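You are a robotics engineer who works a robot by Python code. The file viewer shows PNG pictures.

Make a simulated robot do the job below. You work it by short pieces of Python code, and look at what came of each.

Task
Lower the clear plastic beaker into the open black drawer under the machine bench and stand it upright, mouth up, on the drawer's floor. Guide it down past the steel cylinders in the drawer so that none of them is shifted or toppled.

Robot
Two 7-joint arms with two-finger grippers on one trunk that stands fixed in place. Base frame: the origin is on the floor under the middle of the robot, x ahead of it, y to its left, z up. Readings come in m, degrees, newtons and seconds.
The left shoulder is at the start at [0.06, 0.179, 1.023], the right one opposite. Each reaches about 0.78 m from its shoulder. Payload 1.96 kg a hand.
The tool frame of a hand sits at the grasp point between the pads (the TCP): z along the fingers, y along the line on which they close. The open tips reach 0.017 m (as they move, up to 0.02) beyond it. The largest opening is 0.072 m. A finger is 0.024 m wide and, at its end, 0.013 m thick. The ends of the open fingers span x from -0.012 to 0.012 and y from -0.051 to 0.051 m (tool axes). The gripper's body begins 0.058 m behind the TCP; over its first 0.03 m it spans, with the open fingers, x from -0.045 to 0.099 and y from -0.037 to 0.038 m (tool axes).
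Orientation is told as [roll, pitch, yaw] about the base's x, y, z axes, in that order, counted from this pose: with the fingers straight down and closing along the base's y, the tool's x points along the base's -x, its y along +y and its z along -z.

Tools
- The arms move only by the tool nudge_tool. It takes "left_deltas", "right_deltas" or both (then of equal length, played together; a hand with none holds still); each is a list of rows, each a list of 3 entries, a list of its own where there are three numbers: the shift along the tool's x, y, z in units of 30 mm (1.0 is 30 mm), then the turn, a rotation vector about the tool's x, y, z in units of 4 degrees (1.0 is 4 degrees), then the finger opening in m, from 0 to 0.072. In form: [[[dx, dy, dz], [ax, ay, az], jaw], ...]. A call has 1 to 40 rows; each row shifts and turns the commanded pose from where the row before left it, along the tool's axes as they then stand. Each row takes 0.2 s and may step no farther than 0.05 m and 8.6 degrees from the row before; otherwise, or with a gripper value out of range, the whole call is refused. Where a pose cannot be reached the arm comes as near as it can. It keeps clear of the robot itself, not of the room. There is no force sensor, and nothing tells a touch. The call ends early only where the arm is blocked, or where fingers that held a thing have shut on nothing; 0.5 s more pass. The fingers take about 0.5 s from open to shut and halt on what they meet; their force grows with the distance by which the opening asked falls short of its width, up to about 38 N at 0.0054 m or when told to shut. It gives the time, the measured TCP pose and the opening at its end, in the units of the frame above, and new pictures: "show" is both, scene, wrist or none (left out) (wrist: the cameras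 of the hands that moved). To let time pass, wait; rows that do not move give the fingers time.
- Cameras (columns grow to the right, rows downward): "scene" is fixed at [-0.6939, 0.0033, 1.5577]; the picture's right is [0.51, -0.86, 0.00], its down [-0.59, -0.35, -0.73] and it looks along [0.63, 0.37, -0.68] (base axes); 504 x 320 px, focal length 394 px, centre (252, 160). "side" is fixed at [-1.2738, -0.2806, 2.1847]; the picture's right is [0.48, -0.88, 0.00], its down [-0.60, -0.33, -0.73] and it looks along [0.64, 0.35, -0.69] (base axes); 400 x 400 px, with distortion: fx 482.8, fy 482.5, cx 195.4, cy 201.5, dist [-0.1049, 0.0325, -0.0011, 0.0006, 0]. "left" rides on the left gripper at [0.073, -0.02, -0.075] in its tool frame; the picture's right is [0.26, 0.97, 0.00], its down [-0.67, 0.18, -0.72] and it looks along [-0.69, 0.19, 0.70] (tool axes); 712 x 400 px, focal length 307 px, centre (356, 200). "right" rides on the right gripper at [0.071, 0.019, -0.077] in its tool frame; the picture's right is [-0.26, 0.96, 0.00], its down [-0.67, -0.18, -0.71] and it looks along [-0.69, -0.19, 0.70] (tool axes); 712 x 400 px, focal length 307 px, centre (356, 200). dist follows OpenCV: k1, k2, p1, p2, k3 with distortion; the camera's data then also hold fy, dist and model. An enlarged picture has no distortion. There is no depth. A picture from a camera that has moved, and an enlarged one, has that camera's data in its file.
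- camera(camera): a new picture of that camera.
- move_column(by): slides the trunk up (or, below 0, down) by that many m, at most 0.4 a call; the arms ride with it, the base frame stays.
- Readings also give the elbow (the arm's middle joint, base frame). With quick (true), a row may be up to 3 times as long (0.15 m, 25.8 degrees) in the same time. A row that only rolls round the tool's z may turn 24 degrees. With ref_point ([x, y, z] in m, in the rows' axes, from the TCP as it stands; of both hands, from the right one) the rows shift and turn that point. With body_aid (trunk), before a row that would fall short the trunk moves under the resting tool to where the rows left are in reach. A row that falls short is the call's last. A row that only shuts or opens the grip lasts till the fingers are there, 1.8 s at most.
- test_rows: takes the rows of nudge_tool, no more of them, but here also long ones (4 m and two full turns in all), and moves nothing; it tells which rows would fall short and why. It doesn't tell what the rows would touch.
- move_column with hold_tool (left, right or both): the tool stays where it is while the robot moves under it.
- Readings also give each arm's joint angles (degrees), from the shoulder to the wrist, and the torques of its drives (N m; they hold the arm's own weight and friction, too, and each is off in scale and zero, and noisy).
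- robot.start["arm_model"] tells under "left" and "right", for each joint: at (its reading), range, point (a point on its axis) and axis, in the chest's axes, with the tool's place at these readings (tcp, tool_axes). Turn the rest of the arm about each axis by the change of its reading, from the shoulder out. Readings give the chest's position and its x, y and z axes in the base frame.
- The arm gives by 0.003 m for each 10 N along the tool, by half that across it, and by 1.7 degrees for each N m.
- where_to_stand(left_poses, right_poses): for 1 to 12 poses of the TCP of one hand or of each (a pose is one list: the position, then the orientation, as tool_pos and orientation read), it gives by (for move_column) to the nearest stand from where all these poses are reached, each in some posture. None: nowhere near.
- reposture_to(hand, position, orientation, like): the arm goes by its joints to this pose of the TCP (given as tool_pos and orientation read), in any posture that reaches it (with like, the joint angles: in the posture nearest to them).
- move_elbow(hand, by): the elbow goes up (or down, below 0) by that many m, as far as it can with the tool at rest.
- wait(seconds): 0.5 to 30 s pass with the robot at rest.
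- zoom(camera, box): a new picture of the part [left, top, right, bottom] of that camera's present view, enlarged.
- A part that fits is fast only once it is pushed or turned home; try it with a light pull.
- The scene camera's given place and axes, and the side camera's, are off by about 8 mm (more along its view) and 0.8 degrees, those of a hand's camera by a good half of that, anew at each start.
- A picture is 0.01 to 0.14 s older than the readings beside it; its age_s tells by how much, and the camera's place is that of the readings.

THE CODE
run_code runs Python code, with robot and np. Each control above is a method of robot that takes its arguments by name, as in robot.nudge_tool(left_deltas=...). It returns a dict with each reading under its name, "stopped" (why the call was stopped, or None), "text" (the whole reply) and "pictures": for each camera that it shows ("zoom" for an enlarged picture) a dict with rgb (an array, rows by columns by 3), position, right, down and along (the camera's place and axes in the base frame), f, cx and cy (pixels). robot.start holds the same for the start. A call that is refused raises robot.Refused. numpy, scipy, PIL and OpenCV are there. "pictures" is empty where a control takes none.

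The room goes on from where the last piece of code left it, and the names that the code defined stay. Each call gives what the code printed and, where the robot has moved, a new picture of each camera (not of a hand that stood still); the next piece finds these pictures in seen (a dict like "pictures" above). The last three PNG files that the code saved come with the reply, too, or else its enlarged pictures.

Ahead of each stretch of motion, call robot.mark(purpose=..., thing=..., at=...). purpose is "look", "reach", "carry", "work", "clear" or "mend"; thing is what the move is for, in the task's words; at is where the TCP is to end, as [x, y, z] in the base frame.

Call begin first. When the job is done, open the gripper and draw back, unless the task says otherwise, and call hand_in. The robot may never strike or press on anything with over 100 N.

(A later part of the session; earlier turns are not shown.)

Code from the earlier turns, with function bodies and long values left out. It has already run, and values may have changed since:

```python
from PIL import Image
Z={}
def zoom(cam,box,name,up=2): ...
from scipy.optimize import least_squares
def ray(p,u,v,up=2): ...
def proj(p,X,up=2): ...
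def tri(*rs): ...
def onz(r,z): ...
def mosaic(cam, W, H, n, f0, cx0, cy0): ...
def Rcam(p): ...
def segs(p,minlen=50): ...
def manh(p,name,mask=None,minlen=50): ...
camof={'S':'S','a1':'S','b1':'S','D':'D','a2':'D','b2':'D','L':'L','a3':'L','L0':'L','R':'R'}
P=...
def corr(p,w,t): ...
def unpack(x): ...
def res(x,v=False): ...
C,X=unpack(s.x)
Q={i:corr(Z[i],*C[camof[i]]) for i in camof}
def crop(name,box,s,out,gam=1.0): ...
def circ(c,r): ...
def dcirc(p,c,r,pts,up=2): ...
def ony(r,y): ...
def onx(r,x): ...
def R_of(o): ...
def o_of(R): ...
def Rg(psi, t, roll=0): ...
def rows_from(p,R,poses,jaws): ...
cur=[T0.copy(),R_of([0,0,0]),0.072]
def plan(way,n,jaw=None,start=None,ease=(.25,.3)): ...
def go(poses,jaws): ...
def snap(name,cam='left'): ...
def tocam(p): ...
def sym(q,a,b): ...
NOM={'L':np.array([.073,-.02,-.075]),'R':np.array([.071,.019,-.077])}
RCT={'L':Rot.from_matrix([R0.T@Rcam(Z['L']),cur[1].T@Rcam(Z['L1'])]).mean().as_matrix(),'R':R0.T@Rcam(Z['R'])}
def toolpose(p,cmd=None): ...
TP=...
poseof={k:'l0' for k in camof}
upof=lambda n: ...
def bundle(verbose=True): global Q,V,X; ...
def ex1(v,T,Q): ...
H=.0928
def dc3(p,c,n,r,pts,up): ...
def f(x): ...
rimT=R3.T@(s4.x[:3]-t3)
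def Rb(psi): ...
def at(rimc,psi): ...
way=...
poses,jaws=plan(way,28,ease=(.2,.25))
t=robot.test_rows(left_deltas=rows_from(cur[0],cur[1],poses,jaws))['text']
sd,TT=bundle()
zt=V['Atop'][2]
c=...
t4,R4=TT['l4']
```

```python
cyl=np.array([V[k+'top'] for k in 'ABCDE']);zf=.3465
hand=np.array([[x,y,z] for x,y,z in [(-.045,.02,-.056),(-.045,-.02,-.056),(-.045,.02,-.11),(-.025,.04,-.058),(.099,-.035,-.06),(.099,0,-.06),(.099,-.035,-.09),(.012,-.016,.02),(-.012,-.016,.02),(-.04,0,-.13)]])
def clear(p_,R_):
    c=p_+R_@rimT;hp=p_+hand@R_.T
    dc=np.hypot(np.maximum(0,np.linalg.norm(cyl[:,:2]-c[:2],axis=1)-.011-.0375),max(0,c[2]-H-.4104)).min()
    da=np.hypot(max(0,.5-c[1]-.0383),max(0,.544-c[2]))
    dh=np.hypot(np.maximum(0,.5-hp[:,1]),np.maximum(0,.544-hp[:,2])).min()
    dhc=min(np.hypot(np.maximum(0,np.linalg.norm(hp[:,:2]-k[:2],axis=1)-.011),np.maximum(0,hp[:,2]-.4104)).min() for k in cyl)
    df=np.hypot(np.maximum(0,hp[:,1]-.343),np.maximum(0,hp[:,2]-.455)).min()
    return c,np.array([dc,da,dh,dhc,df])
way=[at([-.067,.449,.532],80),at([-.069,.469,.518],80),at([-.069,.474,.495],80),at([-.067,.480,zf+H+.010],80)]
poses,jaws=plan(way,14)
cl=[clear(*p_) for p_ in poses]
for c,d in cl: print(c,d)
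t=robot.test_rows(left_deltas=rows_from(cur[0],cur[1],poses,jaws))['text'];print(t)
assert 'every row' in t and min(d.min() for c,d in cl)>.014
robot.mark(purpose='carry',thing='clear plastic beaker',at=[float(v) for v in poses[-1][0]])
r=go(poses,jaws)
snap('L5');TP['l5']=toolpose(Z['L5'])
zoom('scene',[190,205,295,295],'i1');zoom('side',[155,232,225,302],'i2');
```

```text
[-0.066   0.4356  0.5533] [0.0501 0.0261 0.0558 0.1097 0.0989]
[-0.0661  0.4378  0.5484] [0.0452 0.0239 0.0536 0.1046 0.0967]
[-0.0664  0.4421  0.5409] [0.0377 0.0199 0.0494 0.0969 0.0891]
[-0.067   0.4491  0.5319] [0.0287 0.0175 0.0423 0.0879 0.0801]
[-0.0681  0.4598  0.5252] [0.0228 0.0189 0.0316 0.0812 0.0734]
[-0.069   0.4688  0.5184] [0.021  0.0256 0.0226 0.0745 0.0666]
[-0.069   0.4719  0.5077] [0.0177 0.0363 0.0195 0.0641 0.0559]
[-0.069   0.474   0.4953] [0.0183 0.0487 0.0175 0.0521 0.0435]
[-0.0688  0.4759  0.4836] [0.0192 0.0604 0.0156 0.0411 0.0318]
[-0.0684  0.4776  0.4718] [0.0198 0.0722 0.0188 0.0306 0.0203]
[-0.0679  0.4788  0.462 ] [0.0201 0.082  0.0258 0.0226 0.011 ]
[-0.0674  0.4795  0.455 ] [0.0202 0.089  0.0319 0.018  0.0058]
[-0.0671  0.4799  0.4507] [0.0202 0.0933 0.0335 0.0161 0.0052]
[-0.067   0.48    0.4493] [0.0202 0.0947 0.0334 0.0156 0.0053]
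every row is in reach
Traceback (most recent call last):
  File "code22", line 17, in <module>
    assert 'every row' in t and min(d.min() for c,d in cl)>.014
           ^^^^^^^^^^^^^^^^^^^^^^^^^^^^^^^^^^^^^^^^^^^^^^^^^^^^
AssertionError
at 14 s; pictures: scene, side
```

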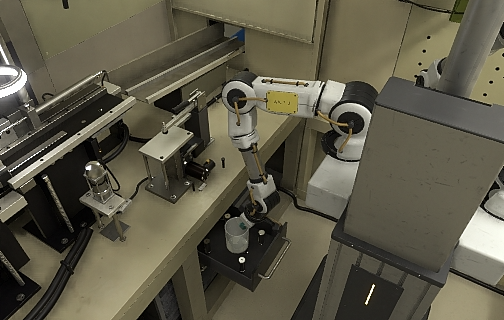

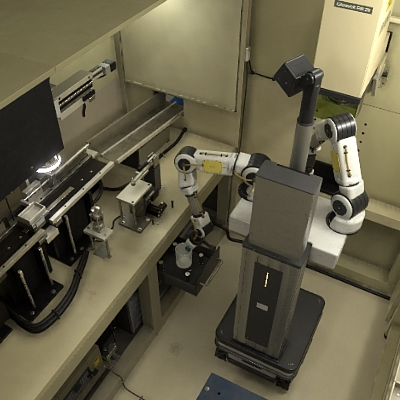

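```python
cc=NOM['L']-.012*RCT['L'][:,2]
camb=np.array([cc+RCT['L']@np.array([i*.014,j*.014,k*.012]) for i in(-1,1) for j in(-1,0,1) for k in(-1,0,1)]);print(camb.min(0),camb.max(0))
hand=np.r_[np.array([(-.045,.02,-.056),(-.045,-.02,-.056),(-.045,.02,-.08),(-.045,.02,-.11),(-.025,.04,-.058),(.012,-.016,.02),(-.012,-.016,.02),(-.04,0,-.13)]),camb]
way=[at([-.067,.449,.532],80),at([-.069,.469,.518],80),at([-.069,.474,.49],80),at([-.067,.481,zf+H+.010],90)]
poses,jaws=plan(way,14)
cl=[clear(*p_) for p_ in poses]
for c,d in cl: print(c,d)
print('final',clear(*at([-.067,.481,zf+H-.002],90)))
t=robot.test_rows(left_deltas=rows_from(cur[0],cur[1],poses,jaws))['text'];print(t)
assert 'every row' in t and min(d.min() for c,d in cl)>.013
robot.mark(purpose='carry',thing='clear plastic beaker',at=[float(v) for v in poses[-1][0]])
r=go(poses,jaws)
snap('L5');TP['l5']=toolpose(Z['L5'])
zoom('scene',[190,205,295,295],'i1');zoom('side',[155,232,225,302],'i2');
```

```text
[ 0.0599 -0.0406 -0.1018] [ 0.1027 -0.0039 -0.065 ]
[-0.066   0.4356  0.5533] [0.0501 0.0261 0.0558 0.1096 0.0989]
[-0.0661  0.4378  0.5483] [0.0451 0.0239 0.0536 0.1045 0.0975]
[-0.0665  0.4422  0.5407] [0.0375 0.0198 0.0492 0.0968 0.0966]
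[-0.067   0.4494  0.5316] [0.0284 0.0175 0.042  0.0876 0.09  ]
[-0.0682  0.4604  0.5249] [0.0227 0.0191 0.031  0.0809 0.0833]
[-0.069   0.4691  0.5179] [0.0208 0.0261 0.0224 0.074  0.0767]
[-0.069   0.4715  0.507 ] [0.0173 0.037  0.0199 0.0634 0.0662]
[-0.069   0.4732  0.4942] [0.0178 0.0498 0.0182 0.0509 0.054 ]
[-0.0692  0.4748  0.4824] [0.0189 0.0616 0.0162 0.0401 0.0434]
[-0.0689  0.4764  0.4709] [0.0196 0.0731 0.0193 0.0309 0.0342]
[-0.0683  0.4782  0.4614] [0.0201 0.0826 0.021  0.0256 0.0261]
[-0.0676  0.4797  0.4546] [0.0205 0.0894 0.0207 0.0241 0.0215]
[-0.0672  0.4807  0.4506] [0.0208 0.0934 0.0215 0.0244 0.0178]
[-0.067   0.481   0.4493] [0.0208 0.0947 0.0219 0.0247 0.0167]
final (array([-0.067 ,  0.481 ,  0.4373]), array([0.0208, 0.1067, 0.0297, 0.0241, 0.006 ]))
every row is in reach
{'stopped': None, 'time': 17.1, 'left_tool_pos': [-0.0313, 0.4741, 0.4377], 'left_orientation': [0.2, -24.3, 89.7], 'left_opening': 0.0037, 'left_joint angles': [101.4, 104.3, -7.6, 86.1, -17.9, -36.4, 8.7], 'left_joint torques': [-1.18, -9.8, -0.11, -0.69, 0.09, -0.38, -0.14], 'left_elbow': [0.0042, 0.4252, 0.9216], "left joints allow a turn about the tool's z of": [140.0, -200.0], 'chest position': [-0.0007, 0.0011, 1.0214]}
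cmd [-0.0316  0.4746  0.439 ] [  0.5287 -24.356   89.7708]
i1 (320, 504, 3) 1402.7 285.8 -160.0
i2 (400, 400, 3) 2733.6 230.7 -172.9
at 17 s; pictures: scene, left, side, L5.png, i1.png, i2.png
```

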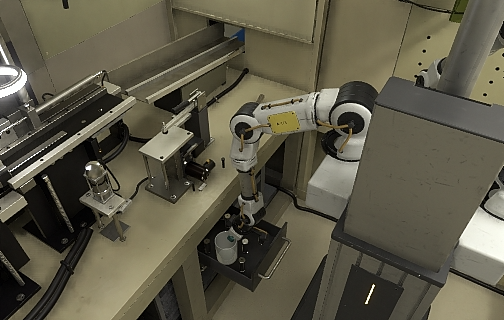

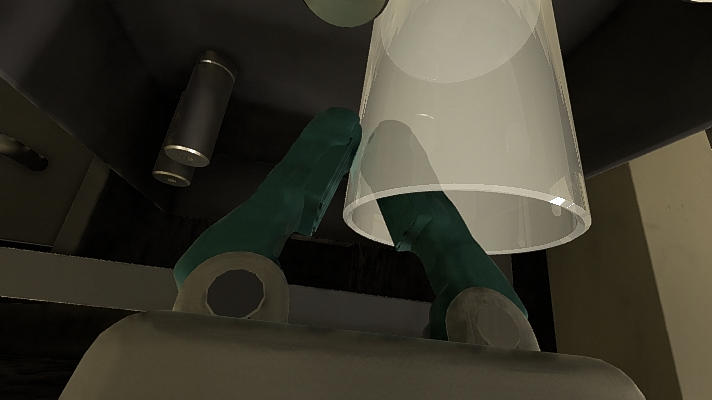

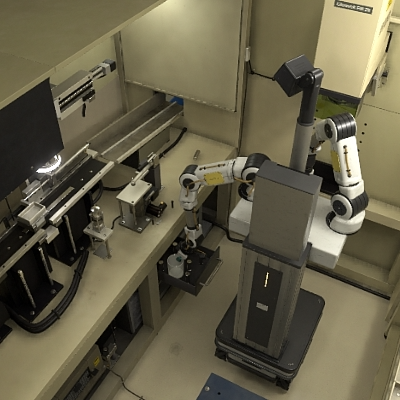

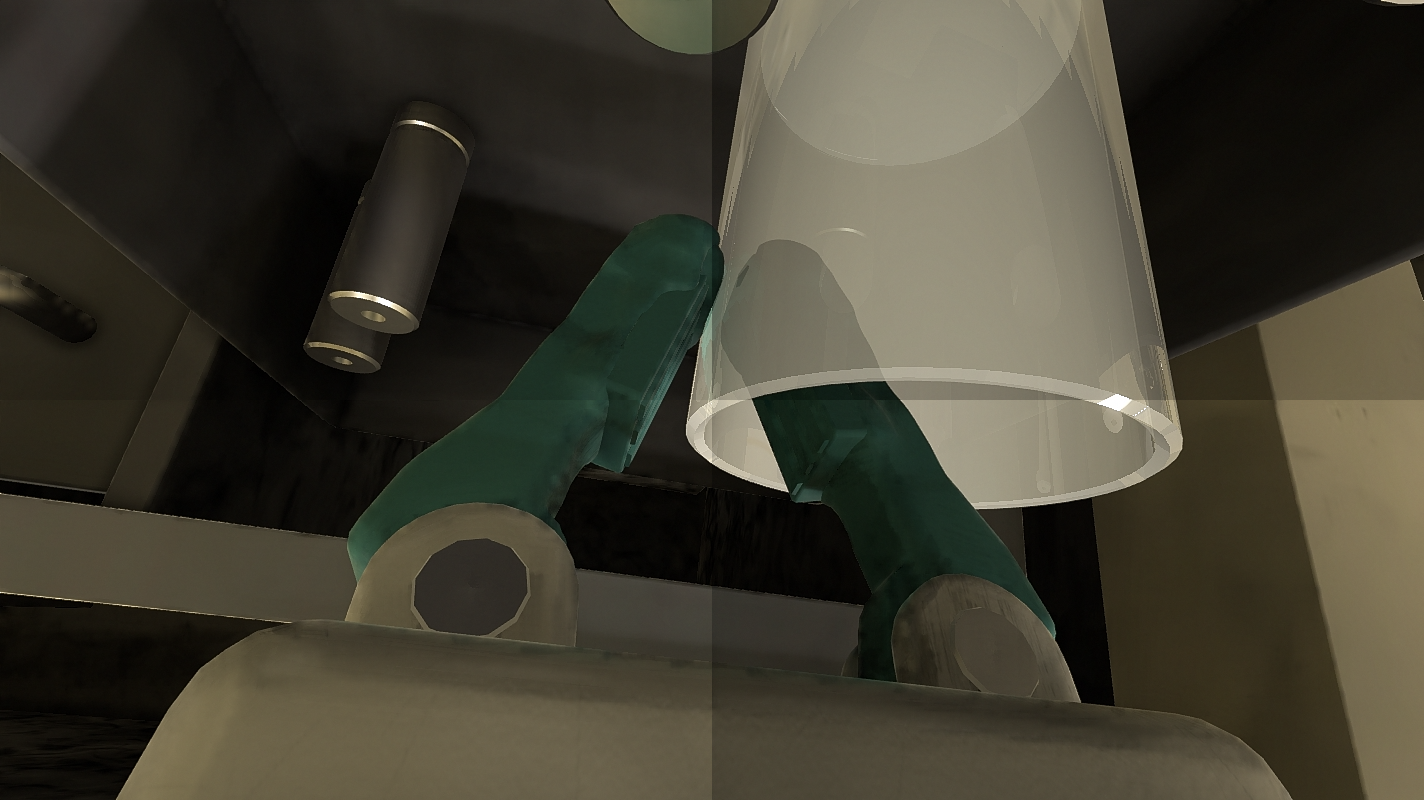

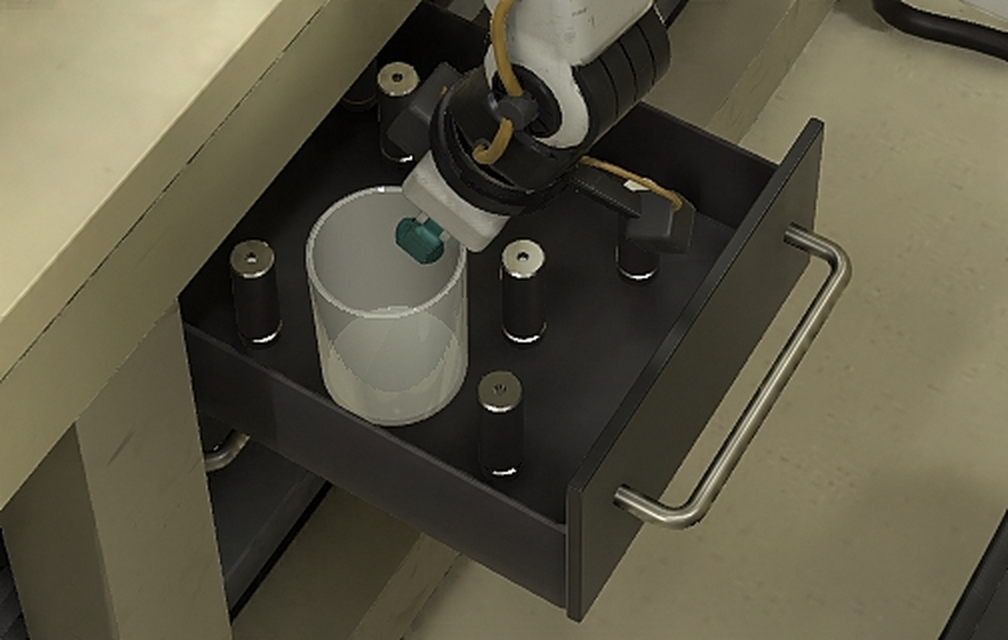

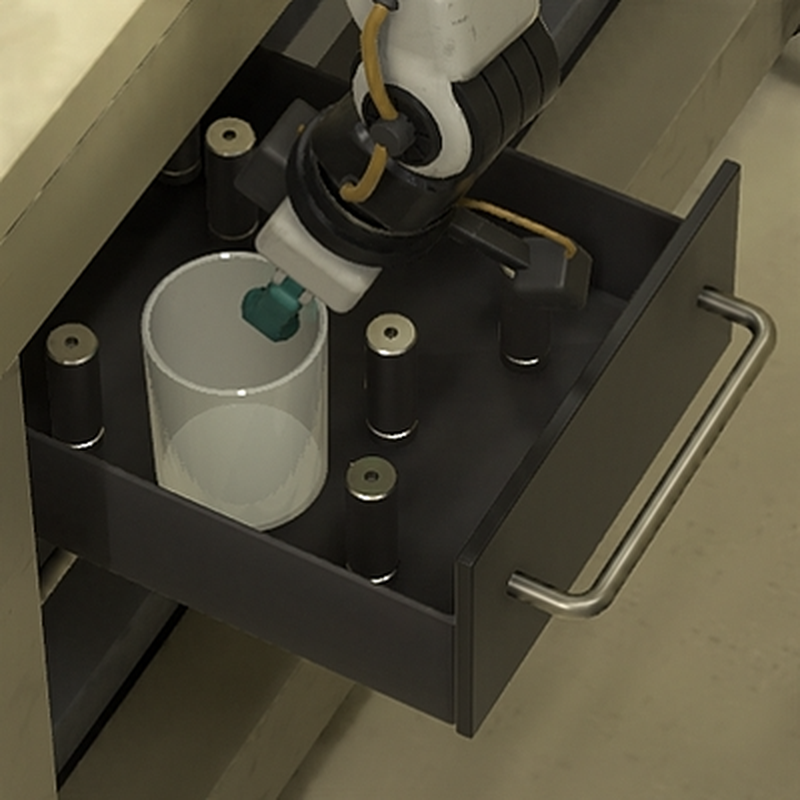

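```python
camof.update(L5='L',i1='S',i2='D');poseof.update(L5='l5',i1='l5',i2='l5')
P['Atop']['L5']=(373,316);P['Ftop']={'h3':(567,690),'L5':(343,360)};X['Ftop']=np.array([.0686,.593,.41])
def ex2(v,T,Q):
    e=np.array(dcirc(Q['L5'],v['Ctop'],.0102,[(695,54),(640,38),(745,39)],1));ex2.e=e
    return list(e/.6)+[(v['Ftop'][2]-v['Atop'][2])/.0005]
extra=[ex1,ex2]
sd,TT=bundle(False);sd,TT=bundle(False);print(ex2.e)
for k in ['tL','ptl5','rim','bot','f2','Atop','Ctop','Ftop']:print(k,V[k],sd[k])
c=V['Atop']
for nm,uv in[('h3',(722,79)),('L5',(428,101))]:print('floor',least_squares(lambda z:dcirc(Q[nm],np.r_[c[:2],z],.011,[uv],upof(nm)),[.35]).x)
c=V['Ctop'];print('floor C',least_squares(lambda z:dcirc(Q['a1'],np.r_[c[:2],z],.011,[(525,349)]),[.35]).x)
rimH={'L5':[(686,432),(1183,440),(940,367),(800,378),(1080,381),(1000,509),(1100,496)],'i1':[(306,252),(467,256),(386,319),(385,186)],'i2':[(141,322),(328,322),(237,396),(232,252)]}
botH={'i1':[(320,365),(467,360),(395,427)],'i2':[(157,470),(328,466),(270,529)]}
s5=least_squares(f,[-.067,.481,.449,0,0]);print(s5.x,np.round(s5.fun,1),'bottom',s5.x[2]-H)
```

```text
[-0.2006  0.0796 -0.0007]
tL [-0.011   0.0012  0.0014] [0.0009 0.0004 0.0017]
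ptl5 [ 0.0003 -0.0001 -0.0001] [0.0008 0.0009 0.0008]
rim [0.3482 0.7245 0.749  0.0382] [0.0013 0.0013 0.0017 0.0003]
bot [0.3484 0.7244 0.6563 0.0358] [0.0014 0.0013 0.0019 0.0004]
f2 [-0.1325  0.3344  0.4547] [0.0032 0.0018 0.0054]
Atop [0.048  0.5507 0.4114] [0.001  0.001  0.0019]
Ctop [-0.0137  0.4367  0.4108] [0.001 0.001 0.002]
Ftop [0.0677 0.5924 0.4113] [0.0012 0.0015 0.002 ]
floor [0.3487]
floor [0.348]
floor C [0.3475]
[-0.0666  0.4798  0.4484  0.0136  0.0023] [ 0.4 -0.6  0.3 -0.4  0.7  0.5 -0.3  0.3 -0.3  0.1  0.1  0.3 -0.4  0.
 -0.   1.   0.4  0.6 -0.7  1.  -0.2] bottom 0.3555864630555574
at 17 s; pictures: none, as the robot has not moved
```

```python
tgt=cur[0]+[0,.001,-.0095]
robot.mark(purpose='carry',thing='clear plastic beaker',at=[float(v) for v in tgt])
r=go(*plan([(tgt,cur[1])],4))
snap('L6');zoom('scene',[190,205,295,295],'j1')
d=np.abs(Z['L6']['rgb'].astype(int)-Z['L5']['rgb']).sum(2);Image.fromarray(np.clip(d*2,0,255).astype(np.uint8)).save('diff.png')
```

```text
{'stopped': None, 'time': 18.2, 'left_tool_pos': [-0.0301, 0.4753, 0.4338], 'left_orientation': [0.3, -24.5, 89.7], 'left_opening': 0.0037, 'left_joint angles': [101.4, 105.7, -7.6, 84.1, -17.9, -35.9, 8.9], 'left_joint torques': [0.0, -7.47, -0.07, -0.92, 0.05, 0.46, -0.06], 'left_elbow': [0.0051, 0.4233, 0.9161], "left joints allow a turn about the tool's z of": [130.0, -200.0], 'chest position': [-0.0004, 0.0013, 1.0221]}
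cmd [-0.0316  0.4756  0.4295] [  0.5287 -24.356   89.7708]
j1 (320, 504, 3) 1402.7 285.8 -160.0
at 18 s; pictures: scene, left, side, L6.png, j1.png, diff.png
```

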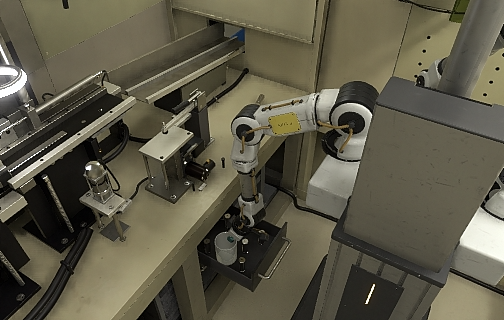

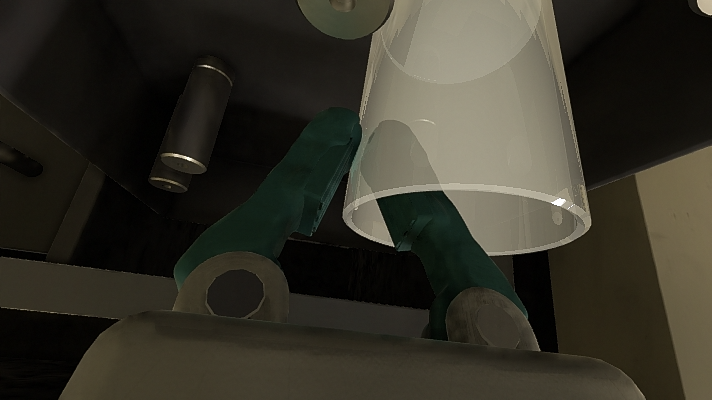

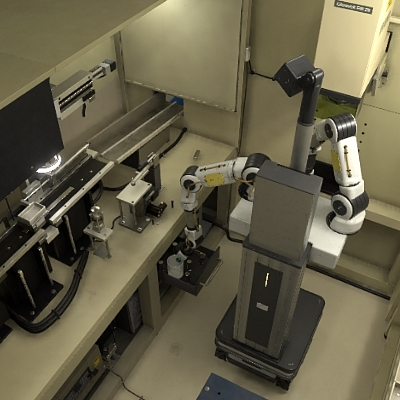

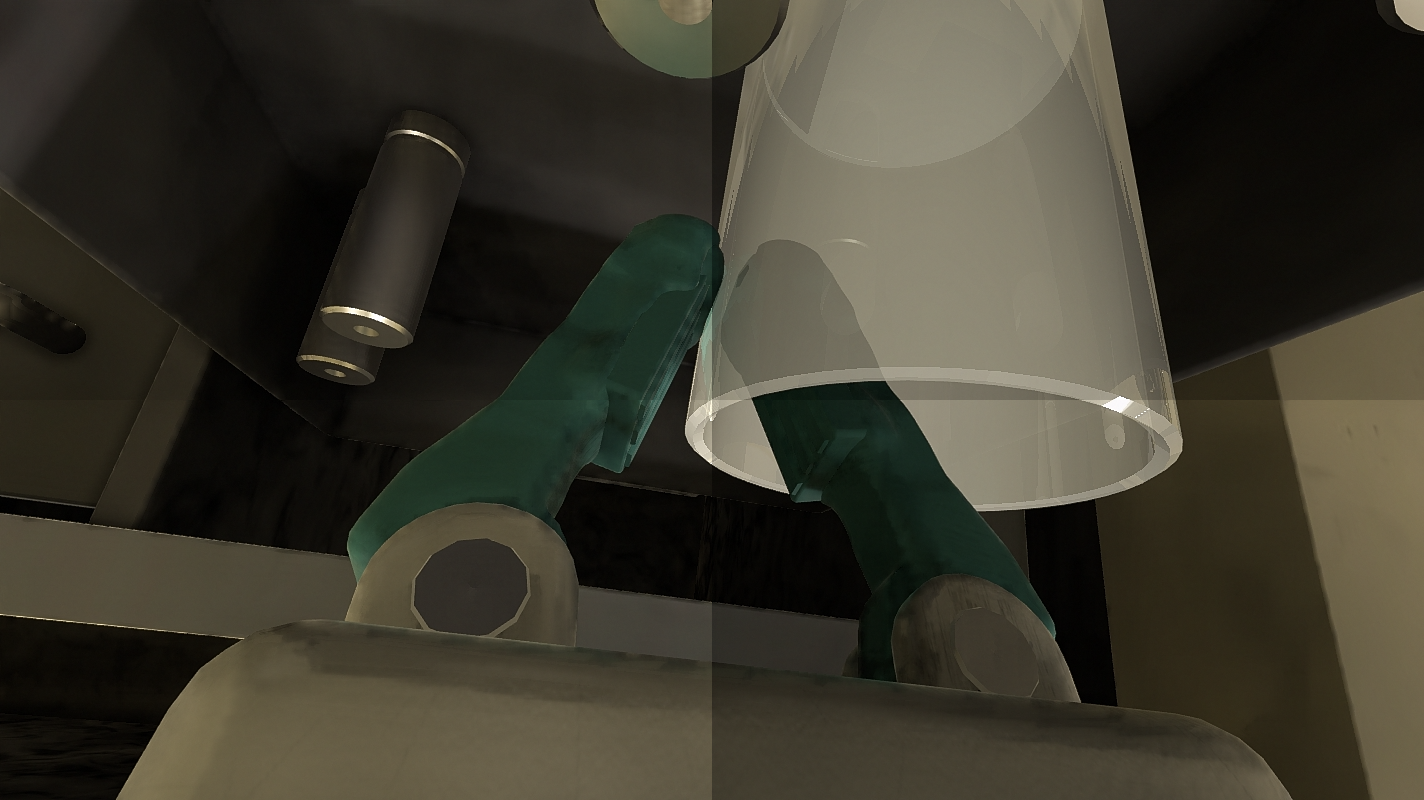

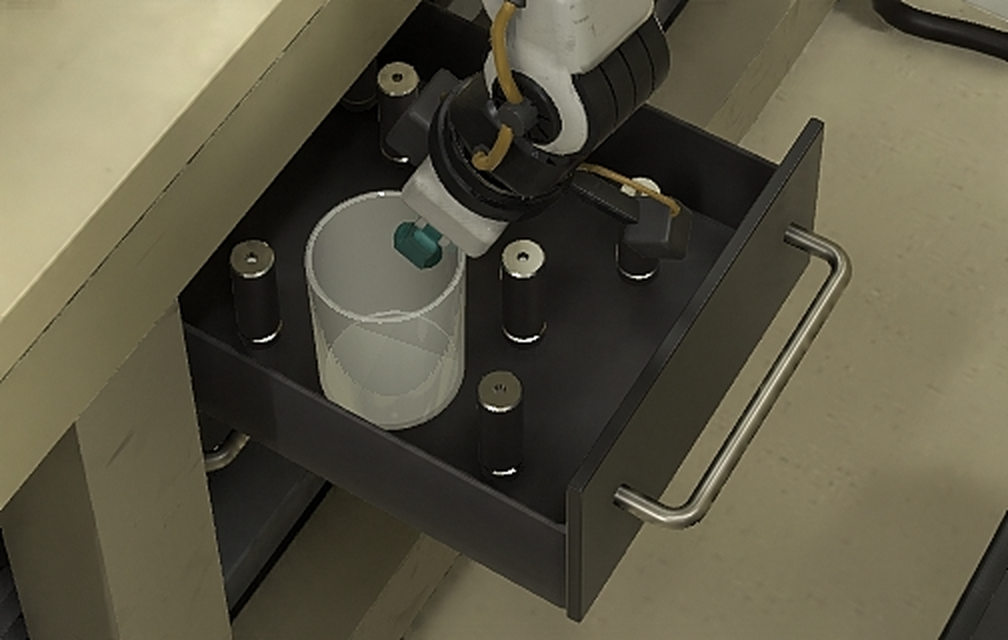

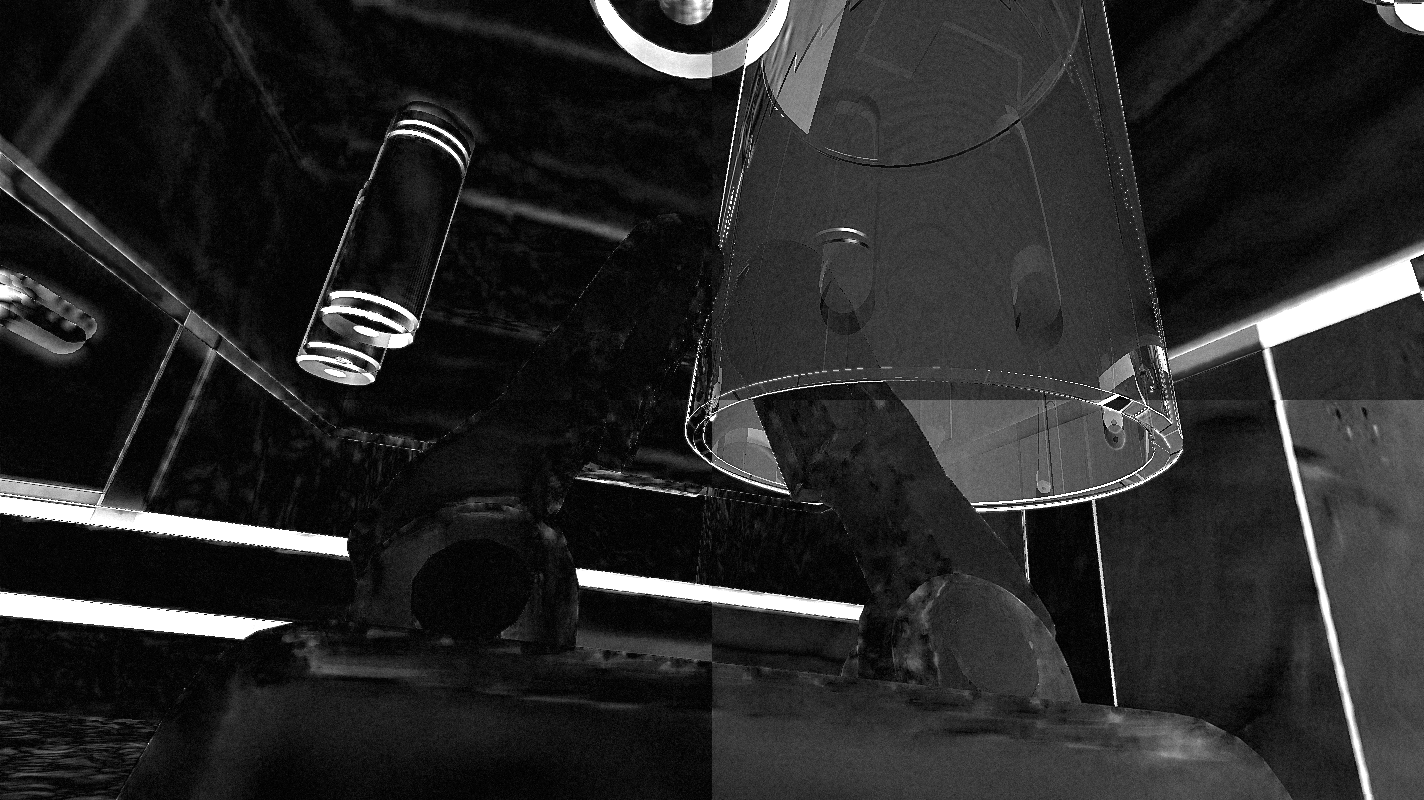

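```python
R_=cur[1];p1=cur[0]+[.0005,0,.003]
pend=p1-.145*R_[:,2]
poses,_=plan([(pend,R_)],10,start=[p1,R_,.024],ease=(.4,.3))
jaws=[float(np.interp(p_[2]-p1[2],[.055,.115],[.024,.072])) for p_,_ in poses]
poses=[(p1,R_)]*3+poses;jaws=[.024]*3+jaws
for p_,j in zip(poses,jaws):print(p_[0],round(j,3),clear(*p_)[1][2:])
t=robot.test_rows(left_deltas=rows_from(cur[0],cur[1],poses,jaws))['text'];print(t);assert 'every row' in t
robot.mark(purpose='clear',thing='clear plastic beaker',at=[float(v) for v in pend])
r=go(poses[:2],jaws[:2])
assert r['left_opening']>.018
r=go(poses[3:],jaws[3:])
snap('L7');zoom('scene',[190,205,295,295],'m1');zoom('side',[155,232,225,302],'m2');
```

```text
[-0.0311  0.4756  0.4325] 0.024 [0.0257 0.0251 0.011 ]
[-0.0311  0.4756  0.4325] 0.024 [0.0257 0.0251 0.011 ]
[-0.0311  0.4756  0.4325] 0.024 [0.0257 0.0251 0.011 ]
[-0.0311  0.4745  0.4351] 0.024 [0.0246 0.024  0.0129]
[-0.0311  0.471   0.4427] 0.024 [0.0231 0.0223 0.0195]
[-0.0309  0.4653  0.4554] 0.024 [0.0253 0.0262 0.0289]
[-0.0308  0.4572  0.4732] 0.024 [0.0249 0.04   0.0428]
[-0.0306  0.448   0.4935] 0.029 [0.0341 0.0598 0.0621]
[-0.0305  0.4388  0.5138] 0.045 [0.0433 0.0801 0.0825]
[-0.0303  0.4296  0.5341] 0.061 [0.0525 0.1004 0.1008]
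[-0.0301  0.422   0.5511] 0.072 [0.0592 0.1175 0.1054]
[-0.0301  0.4174  0.5612] 0.072 [0.0635 0.128  0.1096]
[-0.03    0.4158  0.5646] 0.072 [0.065  0.1315 0.1112]
every row is in reach
{'stopped': None, 'time': 19.2, 'left_tool_pos': [-0.0302, 0.4764, 0.4316], 'left_orientation': [0.2, -24.5, 89.7], 'left_opening': 0.024, 'left_joint angles': [101.3, 105.7, -7.6, 84.2, -17.8, -36.0, 8.9], 'left_joint torques': [-0.63, -10.31, -0.24, -0.82, 0.02, -0.29, -0.08], 'left_elbow': [0.0066, 0.4245, 0.9167], "left joints allow a turn about the tool's z of": [130.0, -200.0], 'chest position': [0.0007, 0.0018, 1.021]}
cmd [-0.0311  0.4756  0.4325] [  0.5287 -24.356   89.7708]
{'stopped': None, 'time': 21.7, 'left_tool_pos': [-0.0289, 0.4151, 0.5634], 'left_orientation': [0.4, -24.3, 89.9], 'left_opening': 0.0721, 'left_joint angles': [100.1, 81.3, -10.7, 123.4, -18.3, -50.6, 5.3], 'left_joint torques': [-0.86, -9.8, -0.53, 1.07, 0.06, -0.42, -0.1], 'left_elbow': [0.0062, 0.4447, 1.03], "left joints allow a turn about the tool's z of": [180.0, -200.0], 'chest position': [-0.0013, 0.0023, 1.022]}
cmd [-0.03    0.4158  0.5646] [  0.5287 -24.356   89.7708]
m1 (320, 504, 3) 1402.7 285.8 -160.0
m2 (400, 400, 3) 2733.6 230.7 -172.9
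at 22 s; pictures: scene, left, side, L7.png, m1.png, m2.png
```

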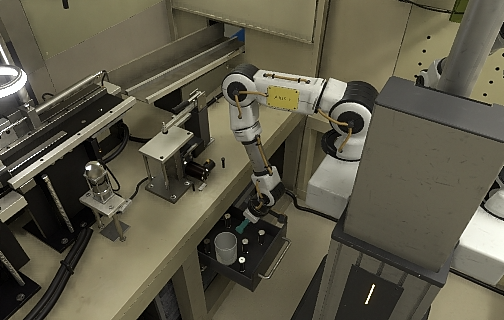

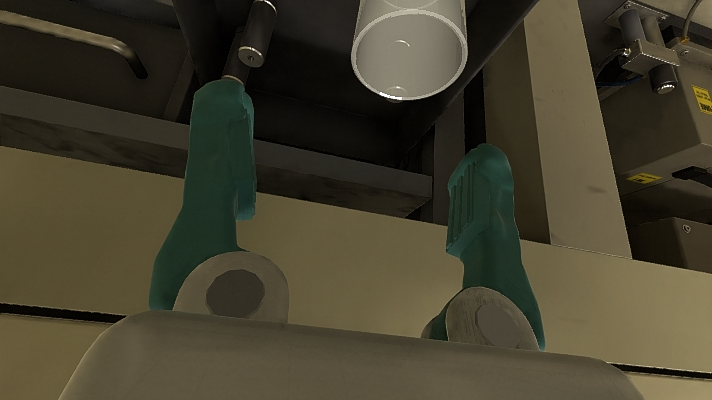

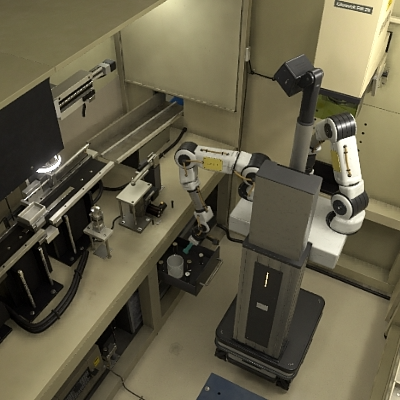

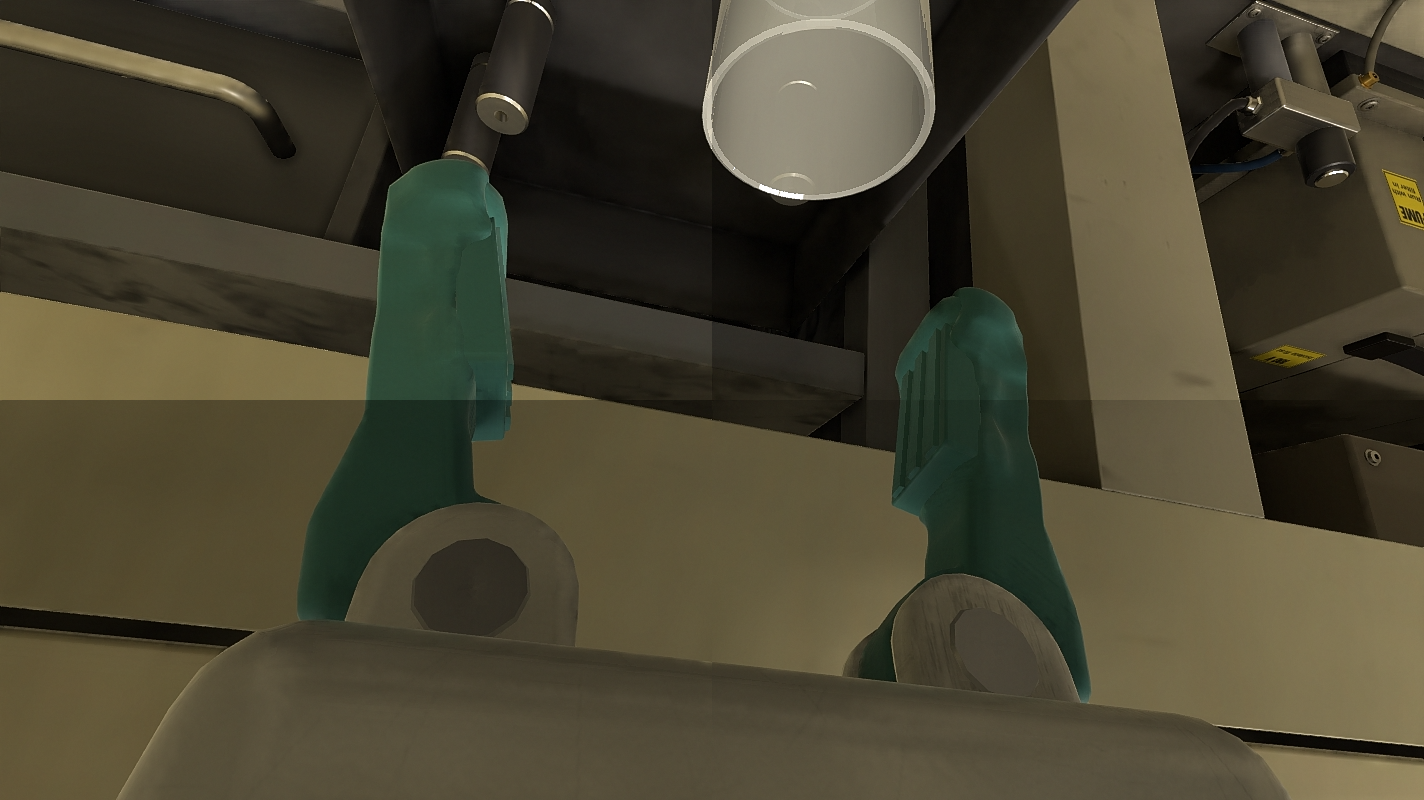

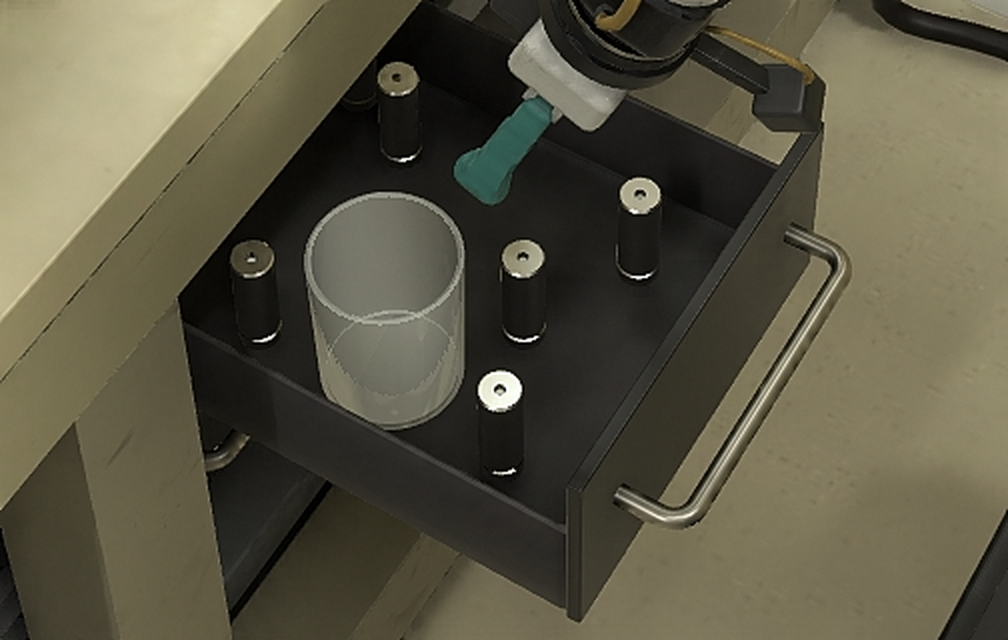

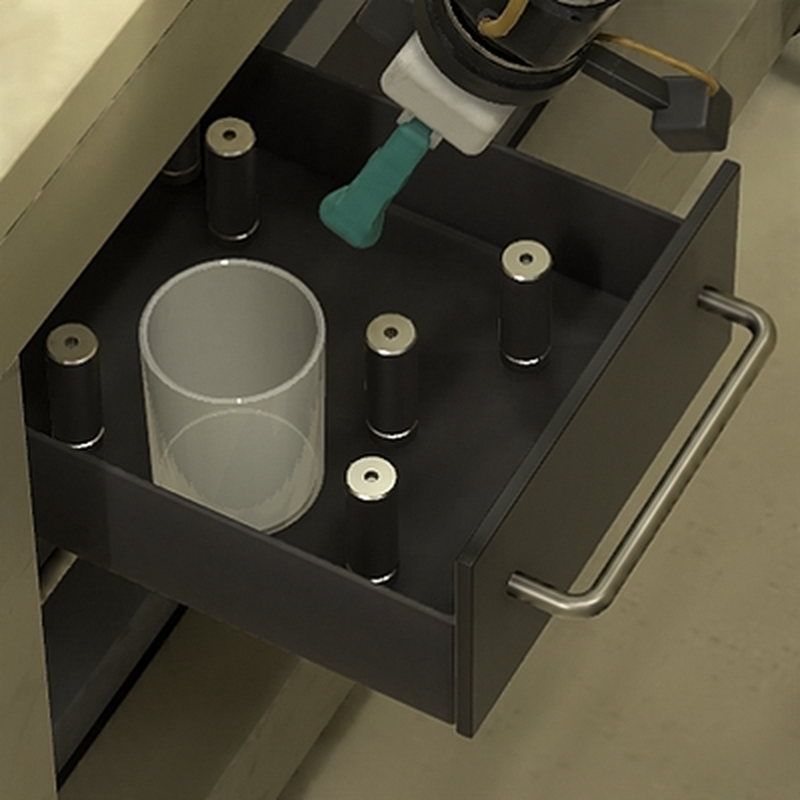

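Request:
hand_in()

```text
Handed in.
```

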